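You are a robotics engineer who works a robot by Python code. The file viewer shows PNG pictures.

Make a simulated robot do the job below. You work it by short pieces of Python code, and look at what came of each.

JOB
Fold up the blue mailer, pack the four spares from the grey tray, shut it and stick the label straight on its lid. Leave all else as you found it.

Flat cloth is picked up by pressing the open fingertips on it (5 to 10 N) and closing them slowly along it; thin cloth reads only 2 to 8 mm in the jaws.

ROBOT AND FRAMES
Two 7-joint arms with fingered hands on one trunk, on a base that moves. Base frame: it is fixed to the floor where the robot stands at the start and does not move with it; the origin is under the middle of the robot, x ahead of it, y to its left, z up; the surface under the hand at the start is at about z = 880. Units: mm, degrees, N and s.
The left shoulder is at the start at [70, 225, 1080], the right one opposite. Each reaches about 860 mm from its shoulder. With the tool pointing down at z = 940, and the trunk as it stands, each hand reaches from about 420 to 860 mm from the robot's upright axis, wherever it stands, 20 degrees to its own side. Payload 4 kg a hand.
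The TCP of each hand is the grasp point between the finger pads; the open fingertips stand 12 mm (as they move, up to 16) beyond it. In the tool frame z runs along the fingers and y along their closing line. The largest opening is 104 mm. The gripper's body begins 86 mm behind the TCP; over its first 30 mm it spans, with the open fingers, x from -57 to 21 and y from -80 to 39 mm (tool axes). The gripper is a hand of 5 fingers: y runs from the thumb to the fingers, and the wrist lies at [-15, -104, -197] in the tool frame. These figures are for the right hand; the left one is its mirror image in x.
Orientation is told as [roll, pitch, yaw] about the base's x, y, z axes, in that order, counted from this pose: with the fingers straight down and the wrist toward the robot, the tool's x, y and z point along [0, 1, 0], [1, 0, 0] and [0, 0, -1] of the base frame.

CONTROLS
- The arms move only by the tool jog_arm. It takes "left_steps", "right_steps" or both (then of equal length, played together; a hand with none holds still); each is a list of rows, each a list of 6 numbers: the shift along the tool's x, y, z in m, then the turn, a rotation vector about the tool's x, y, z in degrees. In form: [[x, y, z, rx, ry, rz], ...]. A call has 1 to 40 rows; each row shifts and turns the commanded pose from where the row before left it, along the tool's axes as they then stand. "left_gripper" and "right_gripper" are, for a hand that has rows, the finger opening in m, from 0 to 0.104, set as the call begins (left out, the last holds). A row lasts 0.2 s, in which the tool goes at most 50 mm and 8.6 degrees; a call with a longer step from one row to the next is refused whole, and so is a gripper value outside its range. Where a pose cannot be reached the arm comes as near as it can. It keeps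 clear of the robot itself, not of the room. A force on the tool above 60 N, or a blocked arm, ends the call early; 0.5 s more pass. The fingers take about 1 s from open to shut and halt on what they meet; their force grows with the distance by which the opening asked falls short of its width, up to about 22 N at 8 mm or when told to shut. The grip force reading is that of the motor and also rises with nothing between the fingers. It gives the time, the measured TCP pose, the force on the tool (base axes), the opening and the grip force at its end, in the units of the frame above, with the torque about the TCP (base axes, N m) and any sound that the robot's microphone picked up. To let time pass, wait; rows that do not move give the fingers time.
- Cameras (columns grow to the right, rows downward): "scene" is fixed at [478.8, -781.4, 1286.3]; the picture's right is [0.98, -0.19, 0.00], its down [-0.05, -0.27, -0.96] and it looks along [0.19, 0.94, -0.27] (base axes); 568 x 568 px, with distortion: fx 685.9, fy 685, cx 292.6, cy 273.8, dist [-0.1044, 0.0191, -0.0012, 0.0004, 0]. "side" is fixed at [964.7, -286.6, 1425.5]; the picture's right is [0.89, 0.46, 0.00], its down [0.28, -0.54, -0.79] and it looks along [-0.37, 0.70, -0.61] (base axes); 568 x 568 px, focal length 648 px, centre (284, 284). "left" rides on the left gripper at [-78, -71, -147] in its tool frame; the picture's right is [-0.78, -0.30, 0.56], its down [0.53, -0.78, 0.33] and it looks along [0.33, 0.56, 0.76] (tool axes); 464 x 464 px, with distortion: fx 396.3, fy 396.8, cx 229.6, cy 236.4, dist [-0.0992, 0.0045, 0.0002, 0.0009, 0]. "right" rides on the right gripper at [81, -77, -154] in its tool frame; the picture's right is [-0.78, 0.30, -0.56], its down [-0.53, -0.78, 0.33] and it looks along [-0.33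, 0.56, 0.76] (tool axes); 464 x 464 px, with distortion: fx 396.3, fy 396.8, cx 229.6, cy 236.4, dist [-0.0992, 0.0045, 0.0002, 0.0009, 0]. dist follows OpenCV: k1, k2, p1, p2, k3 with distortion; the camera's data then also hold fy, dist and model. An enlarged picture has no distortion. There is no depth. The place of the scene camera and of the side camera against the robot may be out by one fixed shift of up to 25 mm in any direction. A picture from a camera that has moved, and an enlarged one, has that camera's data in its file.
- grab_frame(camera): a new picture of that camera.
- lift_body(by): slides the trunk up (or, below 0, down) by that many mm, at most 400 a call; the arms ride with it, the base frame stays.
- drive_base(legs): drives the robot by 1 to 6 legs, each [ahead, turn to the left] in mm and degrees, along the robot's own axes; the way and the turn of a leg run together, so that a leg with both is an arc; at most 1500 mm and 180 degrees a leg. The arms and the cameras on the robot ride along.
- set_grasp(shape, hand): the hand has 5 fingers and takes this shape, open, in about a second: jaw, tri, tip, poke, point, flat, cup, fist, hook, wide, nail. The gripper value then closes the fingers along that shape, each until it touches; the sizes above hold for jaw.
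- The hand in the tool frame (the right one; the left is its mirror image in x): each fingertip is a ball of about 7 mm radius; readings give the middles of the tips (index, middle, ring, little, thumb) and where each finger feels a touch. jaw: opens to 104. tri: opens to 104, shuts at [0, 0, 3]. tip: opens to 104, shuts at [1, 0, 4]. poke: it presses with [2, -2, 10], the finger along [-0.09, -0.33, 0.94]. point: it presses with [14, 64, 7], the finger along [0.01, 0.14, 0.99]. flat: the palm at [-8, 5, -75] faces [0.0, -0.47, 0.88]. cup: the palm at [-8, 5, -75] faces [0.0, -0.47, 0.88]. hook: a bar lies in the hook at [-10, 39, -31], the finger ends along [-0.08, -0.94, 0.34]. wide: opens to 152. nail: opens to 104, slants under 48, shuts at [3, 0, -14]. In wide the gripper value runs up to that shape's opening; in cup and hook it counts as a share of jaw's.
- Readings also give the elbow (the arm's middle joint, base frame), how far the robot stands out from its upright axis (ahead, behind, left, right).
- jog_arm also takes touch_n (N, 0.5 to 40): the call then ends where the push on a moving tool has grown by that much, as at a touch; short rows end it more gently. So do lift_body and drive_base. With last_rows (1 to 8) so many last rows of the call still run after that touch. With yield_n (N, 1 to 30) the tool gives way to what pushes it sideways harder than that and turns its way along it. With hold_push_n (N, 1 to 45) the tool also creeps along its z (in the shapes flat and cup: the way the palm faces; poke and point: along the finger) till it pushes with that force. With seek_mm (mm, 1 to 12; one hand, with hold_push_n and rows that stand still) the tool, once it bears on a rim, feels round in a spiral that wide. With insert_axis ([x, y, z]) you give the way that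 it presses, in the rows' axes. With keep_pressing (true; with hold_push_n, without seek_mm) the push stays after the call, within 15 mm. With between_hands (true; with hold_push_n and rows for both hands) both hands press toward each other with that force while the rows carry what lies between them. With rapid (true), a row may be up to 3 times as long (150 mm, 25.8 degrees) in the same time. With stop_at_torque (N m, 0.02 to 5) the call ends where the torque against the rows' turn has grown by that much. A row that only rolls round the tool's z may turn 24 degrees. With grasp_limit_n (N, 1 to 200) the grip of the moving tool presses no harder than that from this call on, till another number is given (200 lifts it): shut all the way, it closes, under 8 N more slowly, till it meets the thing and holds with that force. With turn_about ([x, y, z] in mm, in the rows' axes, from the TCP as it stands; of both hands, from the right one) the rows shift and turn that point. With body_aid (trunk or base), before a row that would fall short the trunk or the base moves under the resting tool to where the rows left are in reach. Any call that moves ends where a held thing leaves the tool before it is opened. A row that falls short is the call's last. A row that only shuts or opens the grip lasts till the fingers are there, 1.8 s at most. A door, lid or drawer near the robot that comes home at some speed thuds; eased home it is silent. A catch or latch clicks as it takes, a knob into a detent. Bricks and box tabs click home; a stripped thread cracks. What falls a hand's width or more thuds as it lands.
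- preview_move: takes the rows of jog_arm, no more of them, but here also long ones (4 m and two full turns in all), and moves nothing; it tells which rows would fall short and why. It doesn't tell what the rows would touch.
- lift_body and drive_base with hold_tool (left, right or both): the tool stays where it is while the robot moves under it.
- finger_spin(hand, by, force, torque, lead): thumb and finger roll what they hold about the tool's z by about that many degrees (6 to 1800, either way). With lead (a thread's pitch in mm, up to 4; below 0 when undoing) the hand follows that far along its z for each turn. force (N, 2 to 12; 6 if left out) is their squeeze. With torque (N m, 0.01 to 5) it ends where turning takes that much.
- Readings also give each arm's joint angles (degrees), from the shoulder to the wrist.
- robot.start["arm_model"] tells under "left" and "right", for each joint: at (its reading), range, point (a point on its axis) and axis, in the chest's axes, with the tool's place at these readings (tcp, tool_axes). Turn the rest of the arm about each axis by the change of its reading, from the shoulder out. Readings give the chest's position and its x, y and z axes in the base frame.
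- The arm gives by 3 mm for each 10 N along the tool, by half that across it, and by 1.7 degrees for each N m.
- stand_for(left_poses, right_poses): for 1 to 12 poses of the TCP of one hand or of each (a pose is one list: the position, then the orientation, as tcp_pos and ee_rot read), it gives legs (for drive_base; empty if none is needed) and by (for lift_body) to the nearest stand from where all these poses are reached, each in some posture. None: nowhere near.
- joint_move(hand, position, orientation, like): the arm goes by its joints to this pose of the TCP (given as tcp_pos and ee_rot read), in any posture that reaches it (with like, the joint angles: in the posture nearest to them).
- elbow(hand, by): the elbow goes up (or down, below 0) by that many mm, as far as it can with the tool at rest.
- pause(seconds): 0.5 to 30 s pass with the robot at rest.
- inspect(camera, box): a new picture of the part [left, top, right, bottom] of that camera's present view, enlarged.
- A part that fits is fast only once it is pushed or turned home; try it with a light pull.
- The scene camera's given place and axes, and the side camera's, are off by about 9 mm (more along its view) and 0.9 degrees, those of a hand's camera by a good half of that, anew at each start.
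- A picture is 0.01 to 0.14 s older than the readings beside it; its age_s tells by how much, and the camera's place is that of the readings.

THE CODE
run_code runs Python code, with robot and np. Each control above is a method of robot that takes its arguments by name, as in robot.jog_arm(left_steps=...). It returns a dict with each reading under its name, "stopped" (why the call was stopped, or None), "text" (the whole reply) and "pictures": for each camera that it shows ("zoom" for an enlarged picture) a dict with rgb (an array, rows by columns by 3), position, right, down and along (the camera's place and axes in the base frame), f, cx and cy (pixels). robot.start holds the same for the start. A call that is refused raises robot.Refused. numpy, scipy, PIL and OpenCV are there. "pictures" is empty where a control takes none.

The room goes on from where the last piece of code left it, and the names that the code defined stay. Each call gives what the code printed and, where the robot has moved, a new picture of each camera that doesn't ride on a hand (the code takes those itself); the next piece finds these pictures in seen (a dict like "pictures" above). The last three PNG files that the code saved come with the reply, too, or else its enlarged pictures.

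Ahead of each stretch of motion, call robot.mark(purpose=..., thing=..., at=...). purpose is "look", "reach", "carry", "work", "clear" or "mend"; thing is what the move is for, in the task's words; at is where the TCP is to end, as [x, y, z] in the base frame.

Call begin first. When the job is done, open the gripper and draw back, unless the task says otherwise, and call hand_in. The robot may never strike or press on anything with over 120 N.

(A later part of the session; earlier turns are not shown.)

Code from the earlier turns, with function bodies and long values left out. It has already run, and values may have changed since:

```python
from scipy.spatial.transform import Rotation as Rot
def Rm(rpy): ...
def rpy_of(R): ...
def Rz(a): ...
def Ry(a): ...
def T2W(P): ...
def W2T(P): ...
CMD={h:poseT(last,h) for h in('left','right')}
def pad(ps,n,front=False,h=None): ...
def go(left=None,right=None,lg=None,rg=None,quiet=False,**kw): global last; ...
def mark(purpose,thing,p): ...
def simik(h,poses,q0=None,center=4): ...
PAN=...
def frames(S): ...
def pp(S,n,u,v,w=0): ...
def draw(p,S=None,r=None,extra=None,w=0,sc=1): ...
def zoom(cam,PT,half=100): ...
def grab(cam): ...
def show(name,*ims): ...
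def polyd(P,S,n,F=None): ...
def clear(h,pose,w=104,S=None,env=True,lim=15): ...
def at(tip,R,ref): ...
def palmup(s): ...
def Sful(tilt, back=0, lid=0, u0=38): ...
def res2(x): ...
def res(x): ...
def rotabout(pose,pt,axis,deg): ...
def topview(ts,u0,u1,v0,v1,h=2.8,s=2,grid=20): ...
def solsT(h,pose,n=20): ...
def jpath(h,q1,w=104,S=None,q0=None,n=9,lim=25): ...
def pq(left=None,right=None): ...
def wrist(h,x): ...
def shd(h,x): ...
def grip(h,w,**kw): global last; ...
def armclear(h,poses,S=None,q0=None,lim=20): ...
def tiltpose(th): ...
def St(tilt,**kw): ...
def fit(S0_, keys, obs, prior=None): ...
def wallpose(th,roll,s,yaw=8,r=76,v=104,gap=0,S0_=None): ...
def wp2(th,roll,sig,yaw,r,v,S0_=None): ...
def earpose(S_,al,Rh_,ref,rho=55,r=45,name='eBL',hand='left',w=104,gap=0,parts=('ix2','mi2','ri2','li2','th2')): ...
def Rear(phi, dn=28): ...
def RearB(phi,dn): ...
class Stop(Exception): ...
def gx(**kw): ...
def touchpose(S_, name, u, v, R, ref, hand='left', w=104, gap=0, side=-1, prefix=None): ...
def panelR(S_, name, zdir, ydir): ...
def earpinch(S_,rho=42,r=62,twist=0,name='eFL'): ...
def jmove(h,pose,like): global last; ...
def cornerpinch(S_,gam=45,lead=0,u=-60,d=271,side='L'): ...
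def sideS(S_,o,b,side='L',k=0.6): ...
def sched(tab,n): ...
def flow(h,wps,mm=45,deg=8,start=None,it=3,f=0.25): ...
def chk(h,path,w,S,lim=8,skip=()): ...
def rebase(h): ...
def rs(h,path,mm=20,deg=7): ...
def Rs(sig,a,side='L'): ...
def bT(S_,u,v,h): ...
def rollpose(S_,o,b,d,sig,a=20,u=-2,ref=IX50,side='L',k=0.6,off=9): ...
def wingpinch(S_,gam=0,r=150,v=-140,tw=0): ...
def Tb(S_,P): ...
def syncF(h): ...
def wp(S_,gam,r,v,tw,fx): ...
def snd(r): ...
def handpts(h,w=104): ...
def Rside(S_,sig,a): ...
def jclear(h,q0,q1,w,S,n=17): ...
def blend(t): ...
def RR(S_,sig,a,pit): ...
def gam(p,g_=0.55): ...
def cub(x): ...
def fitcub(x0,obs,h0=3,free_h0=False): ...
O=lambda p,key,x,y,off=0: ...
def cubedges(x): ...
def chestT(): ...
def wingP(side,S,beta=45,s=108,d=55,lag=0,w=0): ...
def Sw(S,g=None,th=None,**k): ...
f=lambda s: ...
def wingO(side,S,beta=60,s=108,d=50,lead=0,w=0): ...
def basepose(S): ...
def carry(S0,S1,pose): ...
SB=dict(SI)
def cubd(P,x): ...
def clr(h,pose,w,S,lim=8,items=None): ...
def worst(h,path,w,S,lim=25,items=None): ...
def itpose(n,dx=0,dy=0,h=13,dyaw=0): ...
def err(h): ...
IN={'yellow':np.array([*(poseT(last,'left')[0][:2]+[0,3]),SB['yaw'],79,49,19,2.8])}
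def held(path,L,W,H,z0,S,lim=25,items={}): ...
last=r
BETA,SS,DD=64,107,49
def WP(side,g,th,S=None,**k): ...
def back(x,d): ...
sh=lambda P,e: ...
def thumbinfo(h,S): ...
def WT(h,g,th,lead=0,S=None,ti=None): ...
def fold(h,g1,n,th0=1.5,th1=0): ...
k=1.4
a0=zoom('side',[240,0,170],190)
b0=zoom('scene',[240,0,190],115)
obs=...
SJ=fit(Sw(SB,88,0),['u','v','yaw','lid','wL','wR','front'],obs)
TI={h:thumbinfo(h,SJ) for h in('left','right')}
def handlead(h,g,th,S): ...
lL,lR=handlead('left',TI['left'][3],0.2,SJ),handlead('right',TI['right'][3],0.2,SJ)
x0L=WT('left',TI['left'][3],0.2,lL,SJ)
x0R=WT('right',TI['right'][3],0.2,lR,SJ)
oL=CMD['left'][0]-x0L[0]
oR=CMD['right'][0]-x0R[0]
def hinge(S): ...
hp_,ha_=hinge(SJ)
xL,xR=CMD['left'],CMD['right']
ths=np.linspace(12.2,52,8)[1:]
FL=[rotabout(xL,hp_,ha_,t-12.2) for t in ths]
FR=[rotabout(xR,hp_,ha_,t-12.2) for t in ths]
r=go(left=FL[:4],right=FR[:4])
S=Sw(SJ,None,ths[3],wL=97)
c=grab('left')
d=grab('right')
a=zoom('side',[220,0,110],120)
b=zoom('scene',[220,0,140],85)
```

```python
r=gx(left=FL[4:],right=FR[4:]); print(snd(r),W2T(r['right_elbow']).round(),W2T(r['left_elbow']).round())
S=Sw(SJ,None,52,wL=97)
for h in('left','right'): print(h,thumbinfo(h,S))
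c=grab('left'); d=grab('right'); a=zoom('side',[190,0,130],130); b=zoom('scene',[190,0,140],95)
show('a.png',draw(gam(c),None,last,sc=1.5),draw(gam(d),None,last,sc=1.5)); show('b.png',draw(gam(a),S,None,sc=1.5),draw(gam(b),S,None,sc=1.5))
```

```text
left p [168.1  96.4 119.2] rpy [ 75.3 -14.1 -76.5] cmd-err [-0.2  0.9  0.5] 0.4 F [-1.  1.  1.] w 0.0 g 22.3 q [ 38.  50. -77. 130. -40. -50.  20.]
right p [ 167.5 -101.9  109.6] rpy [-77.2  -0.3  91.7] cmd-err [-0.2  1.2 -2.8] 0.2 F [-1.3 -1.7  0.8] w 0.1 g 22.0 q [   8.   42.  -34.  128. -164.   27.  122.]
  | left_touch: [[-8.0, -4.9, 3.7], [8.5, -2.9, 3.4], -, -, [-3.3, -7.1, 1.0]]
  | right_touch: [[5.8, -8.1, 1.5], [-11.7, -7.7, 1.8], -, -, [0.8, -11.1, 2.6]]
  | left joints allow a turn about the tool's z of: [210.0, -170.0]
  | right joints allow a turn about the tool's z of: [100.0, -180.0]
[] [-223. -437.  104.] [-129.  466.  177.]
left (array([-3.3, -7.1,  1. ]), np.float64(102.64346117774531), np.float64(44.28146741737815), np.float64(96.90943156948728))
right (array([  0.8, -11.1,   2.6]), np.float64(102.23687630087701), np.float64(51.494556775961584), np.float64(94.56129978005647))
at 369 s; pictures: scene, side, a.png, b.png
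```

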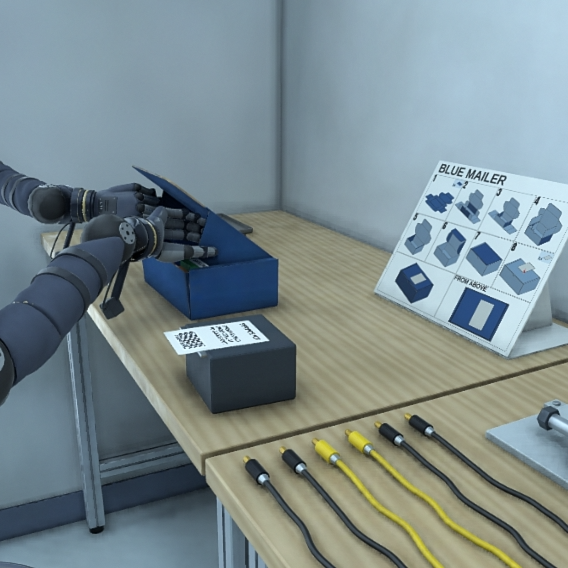

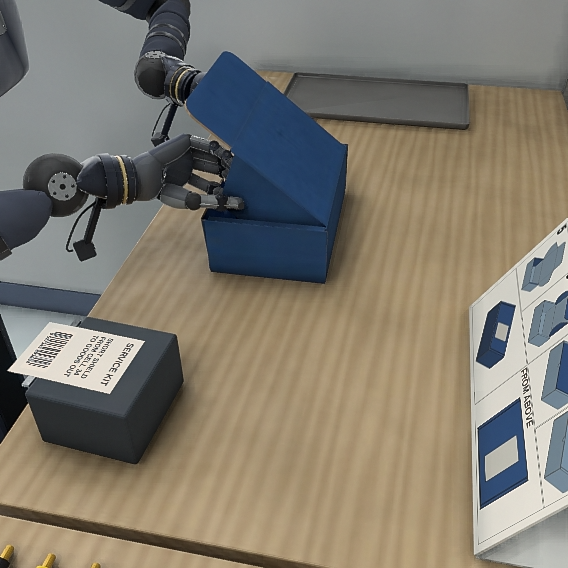

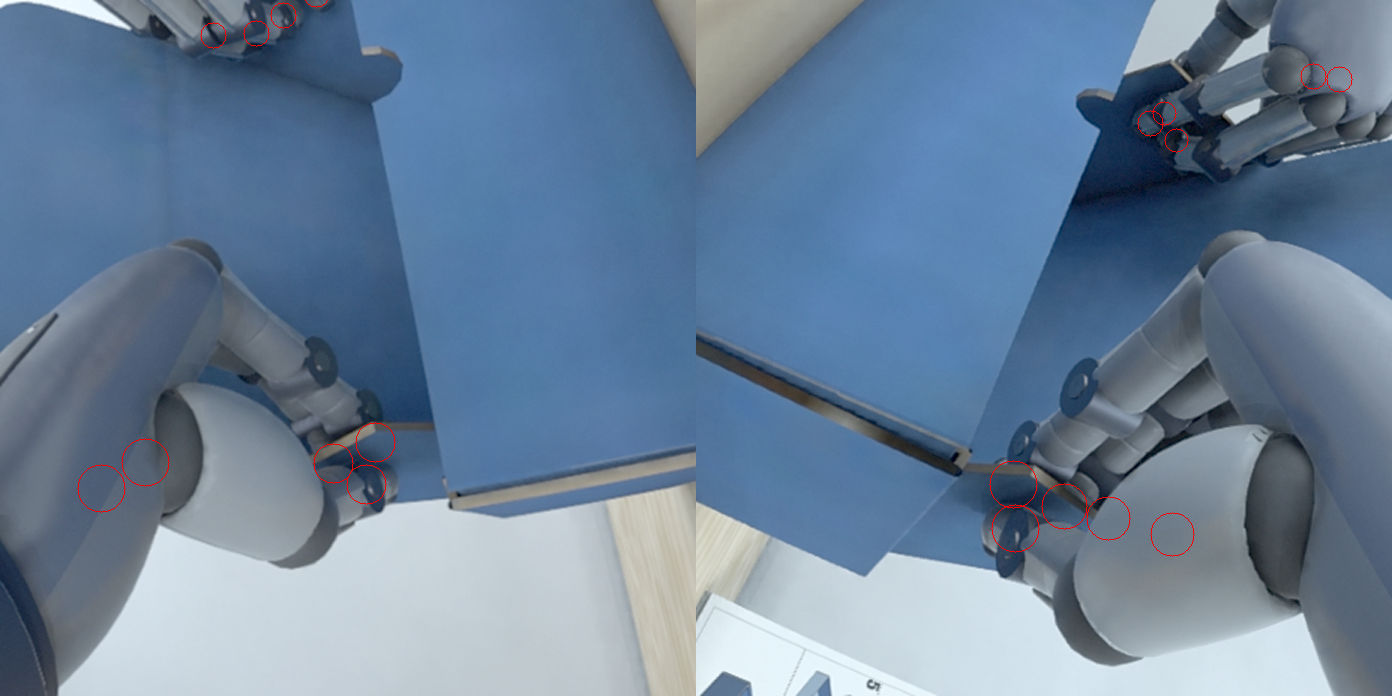

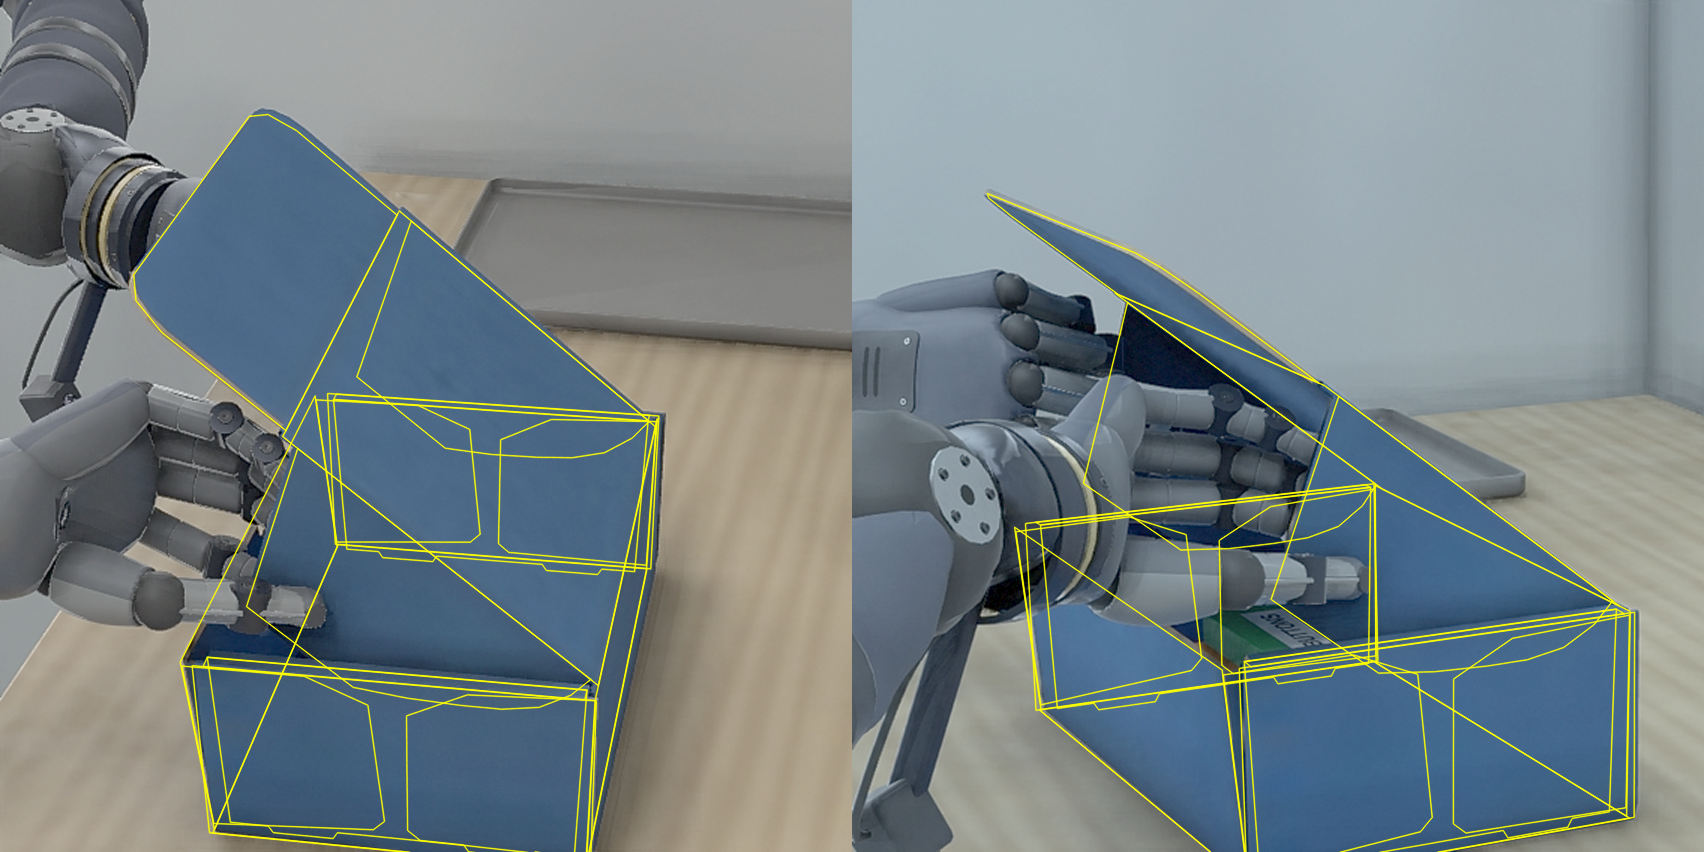

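```python
mark('clear',"the wings of the mailer's lid",CMD['left'][0])
r=go(left=[CMD['left']]*3,right=[CMD['right']]*3,lg=40,rg=44); print(snd(r))
c=grab('left'); d=grab('right'); a=zoom('side',[190,0,130],130); b=zoom('scene',[190,0,140],95)
S=Sw(SJ,89,52)
show('a.png',draw(gam(c),None,last,sc=1.5),draw(gam(d),None,last,sc=1.5)); show('b.png',draw(gam(a),S,None,sc=1.5),draw(gam(b),S,None,sc=1.5))
```

```text
left p [168.1  96.7 119.1] rpy [ 75.2 -14.1 -76.4] cmd-err [-0.2  1.3  0.4] 0.4 F [ 0.2 -0.8  0.3] w 38.9 g 0.1 q [ 38.  50. -77. 130. -40. -50.  20.]
right p [ 166.5 -101.9  110.6] rpy [-77.1  -0.3  91.6] cmd-err [-1.1  1.2 -1.8] 0.2 F [-0.3 -0.4 -0.3] w 43.0 g 0.1 q [   8.   42.  -35.  128. -164.   27.  122.]
  | left joints allow a turn about the tool's z of: [210.0, -170.0]
  | right joints allow a turn about the tool's z of: [100.0, -180.0]
[]
at 371 s; pictures: scene, side, a.png, b.png
```

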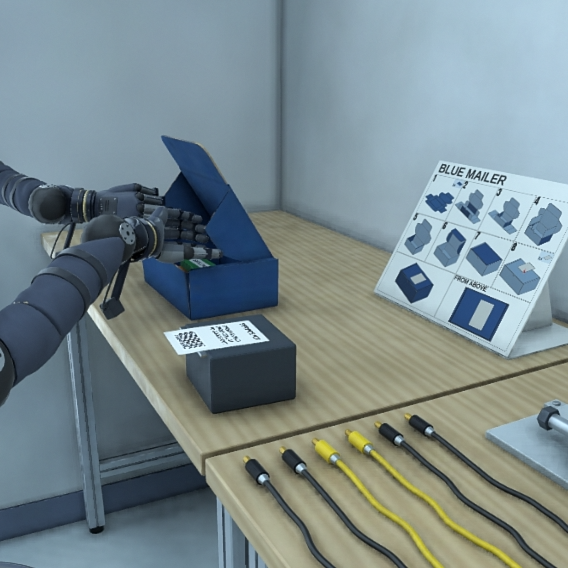

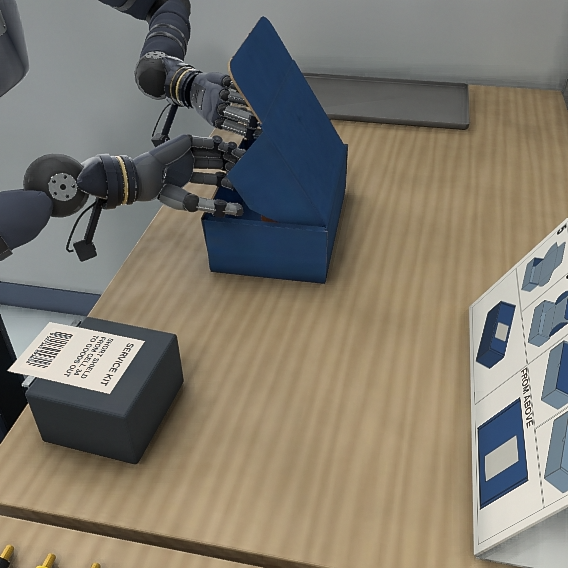

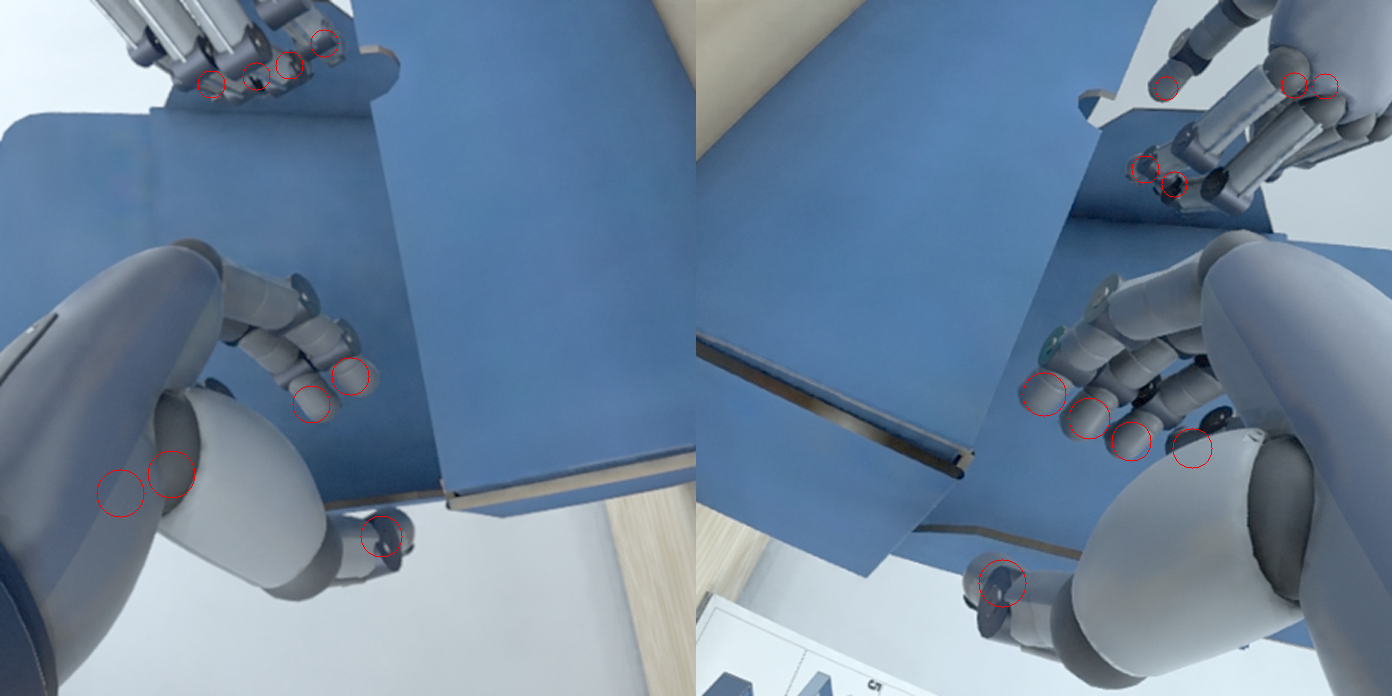

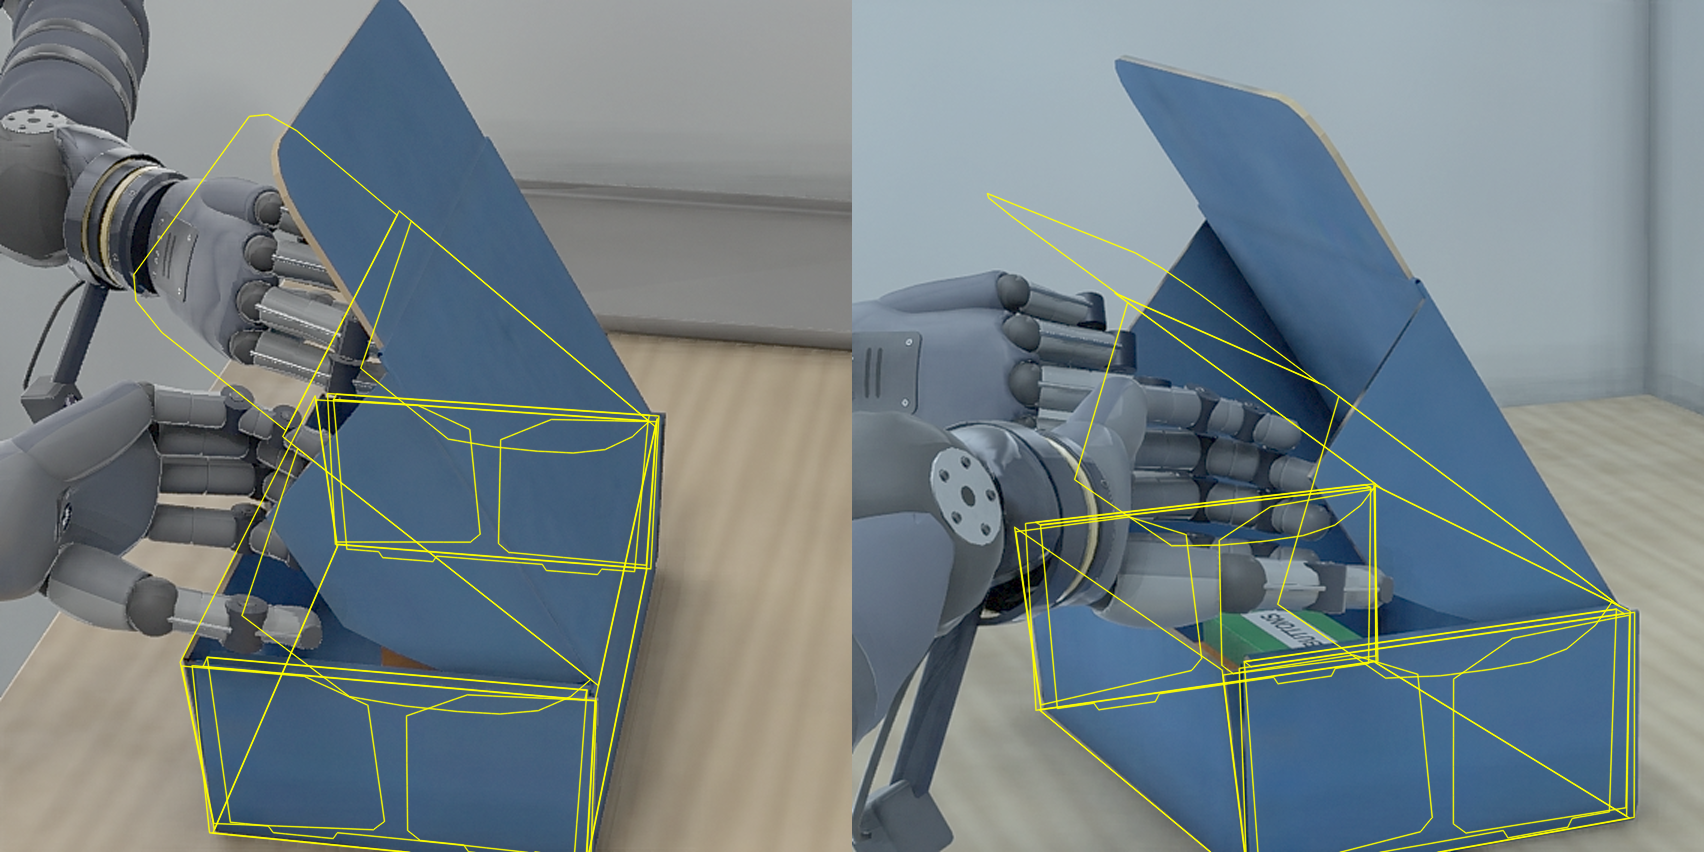

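```python
k=1.5
obs=[(a,'lid',313.9,110.9,487/k,138/k),(a,'lid',313.9,-110.9,381/k,353/k),(a,'wR',281.3,-184.4,274/k,519/k),(a,'wR',228,-184.4,343/k,627/k),(a,'outR',-79.9,-121.9,212/k,833/k),(a,'front',-160.9,-119.4,181/k,662/k),(a,'outL',79.9,204.5,664/k,414/k),
 (b,'lid',313.9,-110.9,(1418-852)/k,282/k),(b,'lid',313.9,110.9,(1201-852)/k,205/k),(b,'outR',79.9,-204.5,(1638-852)/k,612/k),(b,'outR',79.9,-121.9,(1638-852)/k,818/k),(b,'front',-78.5,119.4,(1038-852)/k,711/k)]
SK=fit(Sw(SJ,86,32),['u','v','yaw','lid','wR'],obs)
show('b.png',draw(gam(a),SK,None,sc=1.5),draw(gam(b),SK,None,sc=1.5))
P_,r_,N_=handpts('right',0); print([(n,p.round().tolist(),round(float(rr))) for n,p,rr in zip(N_,P_,r_) if n[:2] in('ca','wr','p1')])
print(last['left_fingertips'])
```

```text
{'u': 199.2, 'v': -3.2, 'yaw': 1.9, 'lid': 32.5, 'wR': 85.8} res 2.7
[('p10', [8.0, 12.0, -84.0], 15), ('p10', [8.0, 5.0, -87.0], 16), ('p10', [7.0, -1.0, -91.0], 16), ('p10', [7.0, -8.0, -94.0], 16), ('p10', [7.0, -15.0, -98.0], 17), ('p10', [6.0, -22.0, -101.0], 18), ('p10', [6.0, -28.0, -104.0], 18), ('p10', [6.0, -35.0, -108.0], 18), ('p10', [6.0, -42.0, -111.0], 19), ('p10', [5.0, -48.0, -115.0], 20), ('p10', [5.0, -55.0, -118.0], 20), ('wr0', [-15.0, -62.0, -138.0], 32), ('wr0', [-15.0, -66.0, -144.0], 33), ('wr0', [-15.0, -70.0, -150.0], 34), ('wr0', [-15.0, -75.0, -156.0], 35), ('wr0', [-15.0, -79.0, -162.0], 36), ('wr0', [-15.0, -83.0, -168.0], 37), ('wr0', [-15.0, -87.0, -173.0], 38), ('wr0', [-15.0, -91.0, -179.0], 39), ('wr0', [-15.0, -96.0, -185.0], 40), ('wr0', [-15.0, -100.0, -191.0], 41), ('wr0', [-15.0, -104.0, -197.0], 42), ('cam0', [50.0, -77.0, -154.0], 18), ('cam0', [58.0, -77.0, -154.0], 20), ('cam0', [66.0, -77.0, -154.0], 22), ('cam0', [73.0, -77.0, -154.0], 24), ('cam0', [81.0, -77.0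, -154.0], 26)]
[[-8.9, 27.2, 3.7], [9.4, 26.4, 3.5], [25.4, -6.2, -54.9], [36.9, -8.0, -63.1], [-0.1, -29.3, 3.1]]
at 371 s; pictures: b.png
```

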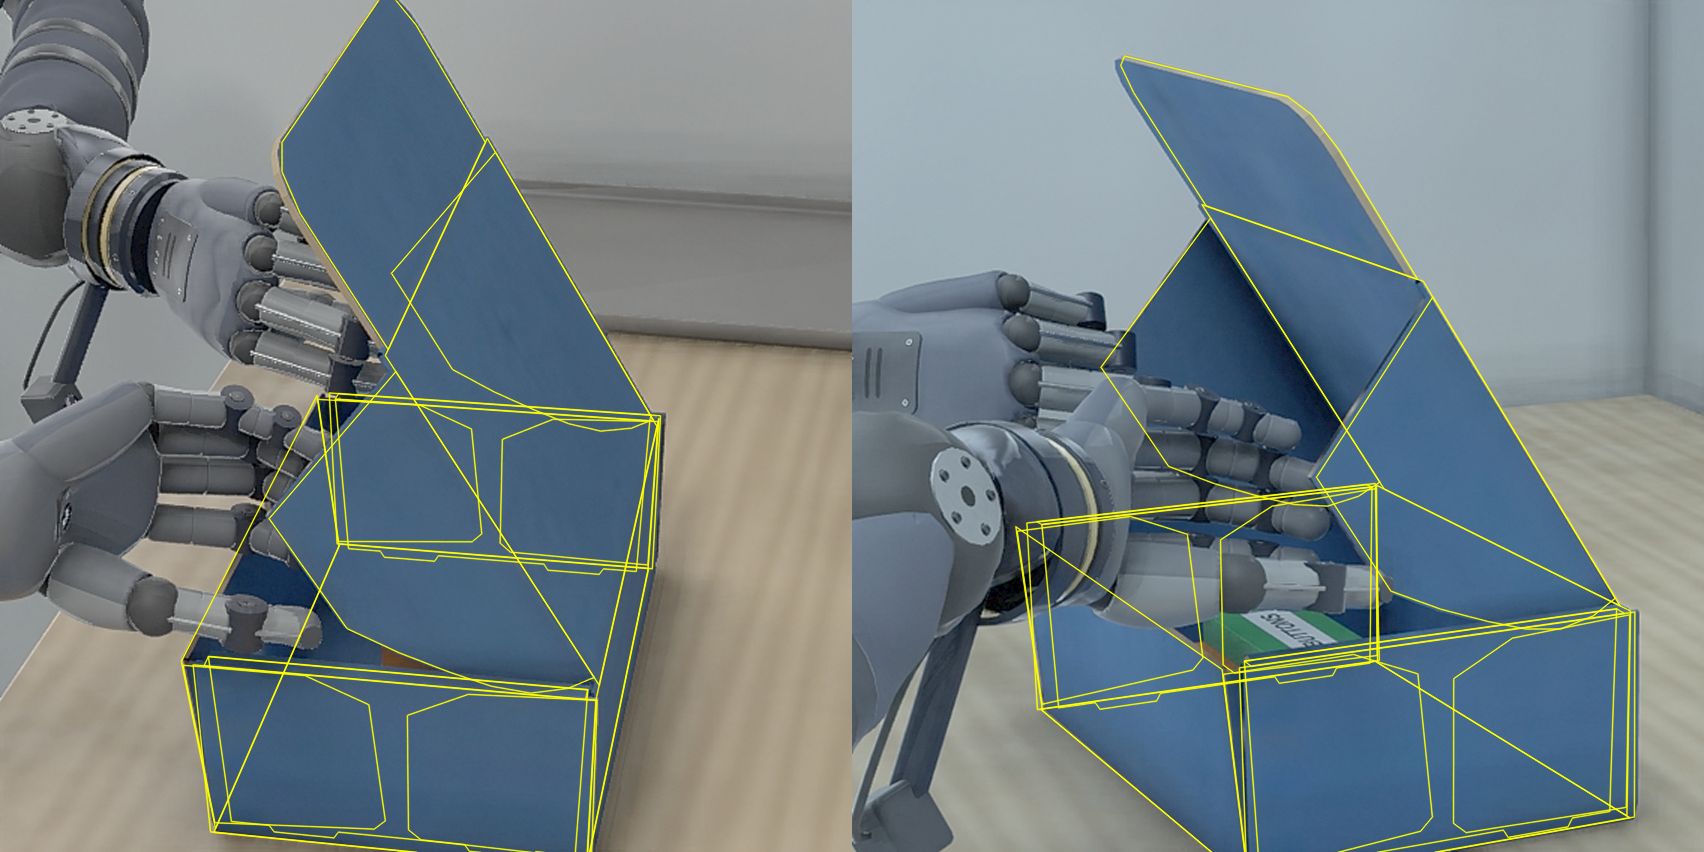

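```python
SK.update(wL=86,wR=86)
def THL(w): return np.array([0.5,-(w/2+7.5 if w<95 else 57.5),3.])
def thumbP(S0,th,ph,r,pit,w=104,gap=0,v=0):
    S=Sw(S0,None,th,flap=ph); R=Rz(S['yaw'])@Ry(-pit)@Rm([0,0,0])
    return at(pp(S,'flap',313.87+r,v,-(8.4+gap)),R,THL(w))
sc1=sched([[0,32.5,0,70,12],[1,45,8,68,7],[2,56,20,65,1],[3,58,35,62,-4],[4,58,55,59,-4],[5,58,75,56,0]],10)
F1=[thumbP(SK,*s) for s in sc1]
pre=thumbP(SK,32.5,0,71,12,gap=14)
pl,Rl=CMD['left']; pr,Rr=CMD['right']
AL=flow('left',[(pl+[-26,6,8],Rl),([140,175,165],Rm([55,-10,-60])),([185,190,270],Rm([15,-10,-30])),(pre[0]+[0,70,35],Rz(-8)@pre[1]),pre],45,8.3)
Rs_=RR(SK,22,0,0); print(rpy_of(Rs_),Rs_[:,2])
def stopP(gap): 
    x=(bT(SK,100,-18,52),Rs_); d=clear('right',x,0,SK,lim=40)['back'][0]
    P_,r_,N_=handpts('right',0); Q_=P_@Rs_.T+x[0]; F=frames(SK)
    d=min((polyd(Q_,SK,n,F)-r_).min() for n in('back','lid'))
    return (x[0]-Rz(SK['yaw'])@[d-gap,0,0],Rs_)
st=stopP(3); print(Tb(SK,st[0]),clr('right',st,0,SK,lim=30,items={}),shd('right',st))
AR=flow('right',[(pr+[-26,-6,10],Rr),([165,-185,150],Rm([-52,0,92])),([300,-185,110],RR(SK,15,0,8)),(st[0]+[22,-60,10],Rs_),(st[0]+[8,0,0],Rs_)],45,8.3)
print(len(AL),len(AR))
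print('L',worst('left',AL[:3],40,SK,lim=20,items={}),worst('left',AL[3:],104,SK,lim=25,items={}))
print('R',worst('right',AR[:3],44,SK,lim=20,items={}),worst('right',AR[3:],20,SK,lim=25,items={}))
simik('left',AL+F1); simik('right',AR+[st]); print(armclear('left',AL,SK,lim=40),armclear('right',AR+[st],SK,lim=50))
for s,x in list(zip(sc1,F1))[::2]: print(s.round(),Tb(SK,x[0]).round(),clr('left',x,104,Sw(SK,None,s[0],flap=s[1]),lim=15,items={}),shd('left',x))
n=max(len(AL),len(AR)); print(pq(left=pad(AL,n)+F1,right=pad(AR,n)+[st]))
```

```text
[  0.  -22.   91.9] [-0.   0.4 -0.9]
[101.4 -18.   52. ] {'back': (3, 'ix1'), 'lid': (3, 'ix0'), 'wR': (8, 'cam0')} 617
14 13
L {'wL': (-7, 'ix2', 1)} {'lid': (13, 'mi1', 0), 'flap': (12, 'mi0', 1), 'wL': (3, 'ix2', 0)}
R {'wR': (-7, 'mi2', 1)} {'wR': (8, 'mi0', 0), 'lid': (9, 'cam0', 9), 'back': (11, 'ix1', 9), 'eBR': (14, 'ix2', 6), 'outR': (12, 'ix2', 6), 'rimR': (17, 'ix2', 6), 'inR': (17, 'ix2', 6)}
left ik maxerr 0.0 min margin 0 end q [  99.   19. -103.  112.   57.  -82.  100.] min elbow h 191
right ik maxerr 0.0 min margin 10 end q [ 63.  10. -47.  39. -77.  76.  98.] min elbow h 102
{} {}
[32.  0. 70. 12.] [ 25.  -0. 294.] {'flap': (-2, 'th2')} 430
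[45.  8. 68.  7.] [-19.  -0. 253.] {'flap': (-1, 'th2')} 400
[56. 20. 65.  1.] [-49.  -0. 201.] {'flap': (0, 'th2')} 385
[58. 35. 62. -4.] [-54.  -1. 173.] {'flap': (1, 'th2')} 393
[58. 55. 59. -4.] [-50.  -1. 152.] {'lid': (3, 'mi2'), 'flap': (1, 'th2')} 396
[58. 75. 56.  0.] [-39.  -0. 139.] {'lid': (2, 'mi2'), 'flap': (2, 'th2')} 394
every row is in reach
at 371 s; pictures: scene, side
```

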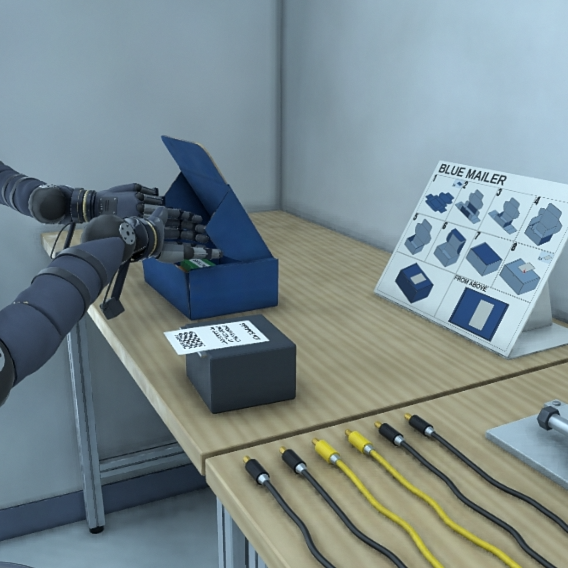

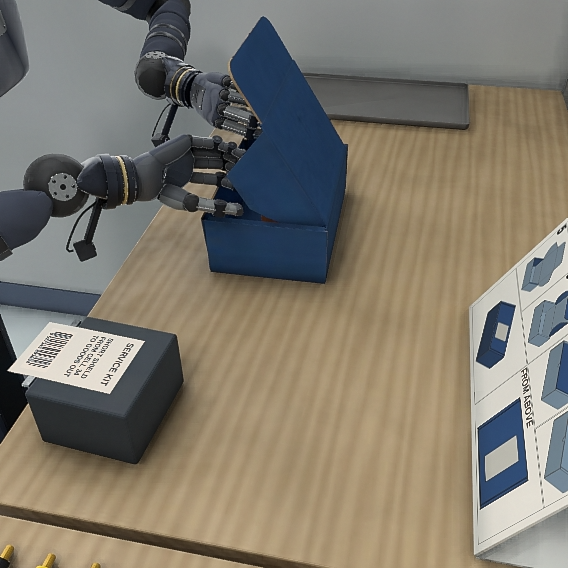

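```python
sc1=sched([[0,32.5,0,70,18],[1,45,8,68,11],[2,56,20,65,3],[3,58,35,62,-2],[4,58,55,59,1],[5,58,75,56,6]],10)
F1=[thumbP(SK,*s) for s in sc1]
pre=thumbP(SK,32.5,0,71,18,gap=14)
AL=flow('left',[(pl+[-52,4,6],Rl),([112,170,150],Rm([60,-12,-65])),([175,195,265],Rm([20,-14,-32])),(pre[0]+[0,70,32],Rz(-8)@pre[1]),pre],45,8.3)
Rs_=RR(SK,29,0,0); st=stopP(3); print(Tb(SK,st[0]),clr('right',st,0,SK,lim=30,items={}),shd('right',st))
AR=flow('right',[(pr+[-52,-4,8],Rr),([120,-185,140],Rm([-60,0,92])),([215,-205,135],RR(SK,8,0,30)),([315,-190,95],RR(SK,22,0,4)),(st[0]+[22,-50,8],Rs_),(st[0]+[8,0,0],Rs_)],45,8.3)
print(len(AL),len(AR))
dn=lambda h,P:flow(h,P,10,3,it=0)
print('L',worst('left',dn('left',AL[:4]),40,SK,lim=20,items={}),worst('left',AL[3:],104,SK,lim=25,items={}))
print('R',worst('right',dn('right',AR[:4]),44,SK,lim=25,items={}),worst('right',AR[3:],44,SK,lim=25,items={}))
o=simik('left',AL+F1); print([round(x[2]) for x in o]); simik('right',AR+[st]); print(armclear('left',AL,SK,lim=40),armclear('right',AR+[st],SK,lim=50))
for s,x in list(zip(sc1,F1))[::2]: print(s.round(),Tb(SK,x[0]).round(),clr('left',x,104,Sw(SK,None,s[0],flap=s[1]),lim=15,items={}),shd('left',x))
def hh2(xl,wl,xr,wr):
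    A,ra,NA=handpts('left',wl); B,rb,NB=handpts('right',wr); A=A@xl[1].T+xl[0]; B=B@xr[1].T+xr[0]
    D=np.linalg.norm(A[:,None]-B[None],axis=2)-ra[:,None]-rb[None]; i,j=np.unravel_index(D.argmin(),D.shape); return round(D.min()),NA[i],NB[j]
print([hh2(x,104,st,0) for x in F1[::3]])
n=max(len(AL),len(AR)); print(pq(left=pad(AL,n)+F1,right=pad(AR,n)+[st]))
```

```text
[101.5 -18.   52. ] {'back': (3, 'ix1'), 'lid': (3, 'ix1'), 'eBR': (25, 'th0'), 'outR': (25, 'th0'), 'rimR': (23, 'th0'), 'inR': (23, 'th0'), 'wR': (17, 'th0')} 623
14 14
L {'wL': (9, 'th2', 0)} {'wL': (10, 'ix2', 0), 'lid': (25, 'ix2', 2), 'flap': (12, 'th2', 10)}
R {'front': (19, 'ix0', 0), 'eFR': (24, 'th2', 0), 'outR': (22, 'th2', 0), 'rimR': (22, 'th2', 0), 'inR': (24, 'th2', 0), 'wR': (12, 'th2', 0)} {'wR': (21, 'cam0', 10), 'back': (11, 'ix1', 10), 'lid': (11, 'ix1', 10), 'eBR': (20, 'ix2', 7), 'outR': (19, 'ix2', 7), 'rimR': (23, 'ix2', 7), 'inR': (23, 'ix2', 7)}
left ik maxerr 21.8 min margin 0 end q [ 100.   18. -104.  115.   51.  -85.  105.] min elbow h 177
[7, 0, 0, 0, 0, 0, 4, 8, 13, 18, 17, 16, 15, 14, 16, 17, 19, 21, 24, 27, 29, 30, 30, 29, 29]
right ik maxerr 0.0 min margin 4 end q [ 61.  10. -44.  35. -72.  77.  92.] min elbow h 80
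{} {}
[32.  0. 70. 18.] [ 24.  -0. 299.] {'flap': (-2, 'th2')} 412
[45.  8. 68. 11.] [-20.  -1. 257.] {'flap': (-1, 'th2')} 388
[56. 20. 65.  3.] [-50.  -0. 203.] {'flap': (0, 'th2')} 379
[58. 35. 62. -2.] [-54.  -1. 175.] {'flap': (1, 'th2')} 388
[58. 55. 59.  1.] [-50.  -0. 157.] {'lid': (12, 'mi2'), 'flap': (1, 'th2')} 382
[58. 75. 56.  6.] [-40.  -0. 145.] {'lid': (11, 'mi2'), 'flap': (1, 'th2')} 378
[(164, 'ix2', 'mi0'), (109, 'ix2', 'ix0'), (80, 'ix2', 'ix0'), (65, 'ix2', 'ix0')]
left hand would fall short: row 3, 4, 5, 6, 7, 8, 9, 10 (row 3: joint 4 at its end (1 is at the shoulder); short by 24.0 mm and 7.0 degrees; another posture of the arm reaches the last pose; with body_aid the robot looks for a pla
at 371 s; pictures: scene, side
```

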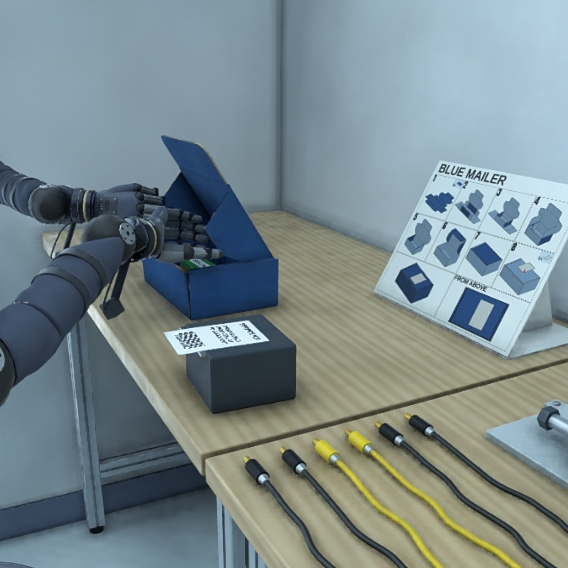

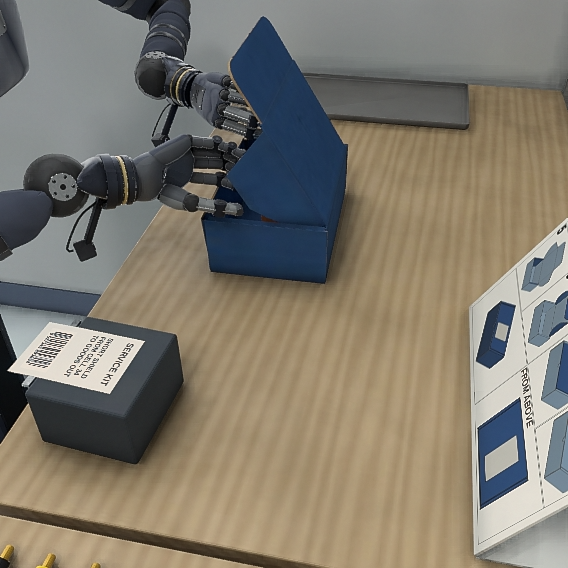

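```python
AL=flow('left',[(pl+[-46,2,0],Rm([72,-12,-80])),([128,178,120],Rm([56,-8,-84])),([215,205,190],Rm([24,-8,-62])),([232,170,315],Rm([6,-14,-25])),(pre[0]+[4,40,18],Rz(-5)@pre[1]),pre],45,8.3)
print(len(AL),[shd('left',x) for x in AL],[shd('right',x) for x in AR])
print('L',worst('left',dn('left',AL[:4]),40,SK,lim=20,items={}),worst('left',AL[3:],104,SK,lim=25,items={}))
o=simik('left',AL+F1); print([round(x[2]) for x in o]); print(armclear('left',AL,SK,lim=40))
n=max(len(AL),len(AR)); print(pq(left=pad(AL,n)+F1,right=pad(AR,n)+[st]))
```

```text
16 [273, 261, 268, 282, 302, 325, 346, 361, 370, 375, 378, 381, 385, 393, 406, 423] [275, 258, 272, 304, 346, 393, 444, 496, 548, 597, 627, 634, 637, 630]
L {'outL': (20, 'th2', 0), 'rimL': (20, 'th2', 0), 'wL': (0, 'ri2', 6)} {'wL': (2, 'mi1', 0), 'lid': (22, 'mi1', 2), 'flap': (12, 'th2', 12)}
left ik maxerr 0.0 min margin 5 end q [ 100.   18. -105.  115.   52.  -84.  105.] min elbow h 199
[7, 5, 6, 9, 13, 18, 22, 25, 27, 28, 29, 30, 31, 32, 27, 23, 24, 24, 25, 26, 28, 30, 31, 31, 30, 29, 29]
{}
every row is in reach
at 371 s; pictures: scene, side
```

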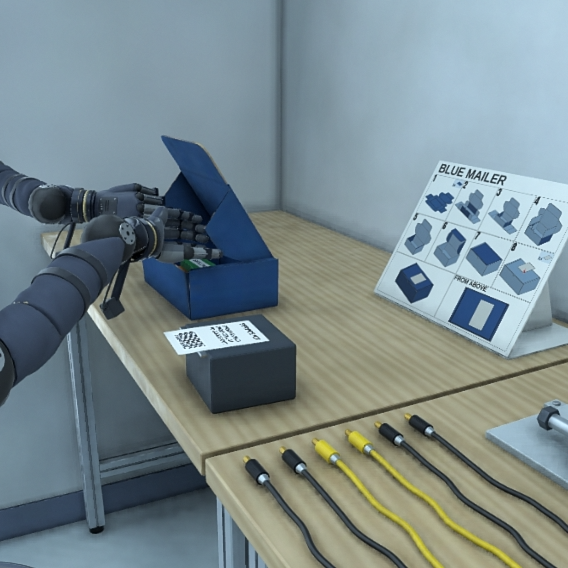

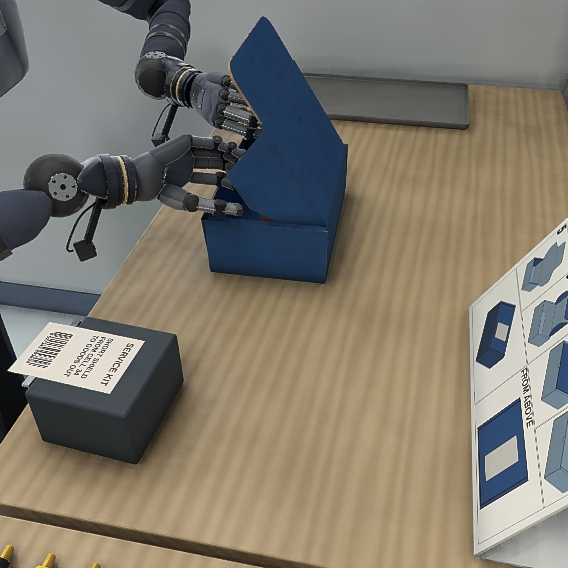

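```python
AR=flow('right',[(pr+[-50,-4,8],Rr),([122,-185,140],Rm([-60,0,92])),([215,-205,135],RR(SK,8,0,30)),([305,-190,95],RR(SK,22,0,6)),(st[0]+[15,-50,8],RR(SK,29,0,2)),(st[0]+[6,0,0],Rs_)],42,7.5)
def worst2(h,path,w,S,lim=25,skip=('ri','li')):
    P_,r_,N_=handpts(h,w); m=np.array([n[:2] not in skip or n[2]=='0' for n in N_]); F=frames(S); W={}
    for i,x in enumerate(path):
        Q_=P_[m]@x[1].T+x[0]
        for n in PAN:
            d=polyd(Q_,S,n,F)-r_[m]; j=d.argmin()
            if d[j]<min(lim,W.get(n,(999,))[0]): W[n]=(round(float(d[j])),np.array(N_)[m][j],i)
    return W
print(len(AL),len(AR),worst2('left',dn('left',AL[:5]),40,SK),worst2('left',AL[4:],104,SK),worst('right',AR[4:],20,SK,lim=20,items={}),[shd('right',x) for x in AR])
n=max(len(AL),len(AR)); AL2,AR2=pad(AL,n),pad(AR,n); print(pq(left=AL2,right=AR2))
assert min(v[0] for v in worst2('left',dn('left',AL[:5]),40,SK).values())>=4 and min(v[0] for v in worst2('left',AL[4:],104,SK).values())>=5
mark('reach',"the front flap of the mailer's lid",pre[0])
r=gx(left=AL2[:5],right=AR2[:5],quiet=True)
r=gx(left=AL2[5:],right=AR2[5:],lg=104,rg=0); print(snd(r),r['left_fingertips'])
c=grab('left'); d=grab('right'); a=zoom('side',[220,0,160],170); b=zoom('scene',[210,0,160],110)
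show('a.png',draw(gam(c),SK,last,sc=1.5),draw(gam(d),SK,last,sc=1.5)); show('b.png',draw(gam(a),SK,last,sc=1.5),draw(gam(b),SK,last,sc=1.5))
```

```text
16 15 {'eFL': (22, np.str_('th2'), 0), 'outL': (20, np.str_('th2'), 0), 'rimL': (20, np.str_('th2'), 0), 'inL': (22, np.str_('th2'), 0), 'wL': (10, np.str_('mi2'), 7)} {'wL': (13, np.str_('mi1'), 0), 'lid': (22, np.str_('mi1'), 1), 'flap': (12, np.str_('th2'), 11)} {'back': (9, 'ix1', 10), 'lid': (9, 'ix1', 10), 'eBR': (12, 'ix2', 7), 'outR': (11, 'ix2', 7), 'rimR': (15, 'ix2', 7), 'inR': (15, 'ix2', 7), 'wR': (15, 'ix2', 7)} [278, 260, 269, 294, 329, 370, 414, 460, 507, 553, 595, 616, 623, 628, 628]
every row is in reach
left p [236.   -0.7 307.6] rpy [  0.1 -18.    1.6] cmd-err [1.8 1.8 0.1] 0.3 F [-0.1  0.7  0. ] w 103.7 g 0.1 q [100.  19. -81. 104.  47. -94.  82.]
right p [308.4 -19.3  51.1] rpy [ -0.1 -28.9  91.7] cmd-err [ 1.2 -1.5 -0.9] 0.3 F [-0.1  0.5 -0.2] w 0.1 g 21.9 q [ 62.   7. -40.  30. -76.  79.  90.]
  | left joints allow a turn about the tool's z of: [210.0, -120.0]
  | right joints allow a turn about the tool's z of: [50.0, 0.0]
[] [[-8.8, 58.1, 2.6], [9.6, 59.5, 4.0], [25.4, -6.2, -54.9], [36.9, -8.0, -63.1], [0.1, -59.9, 2.6]]
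at 376 s; pictures: scene, side, a.png, b.png
```

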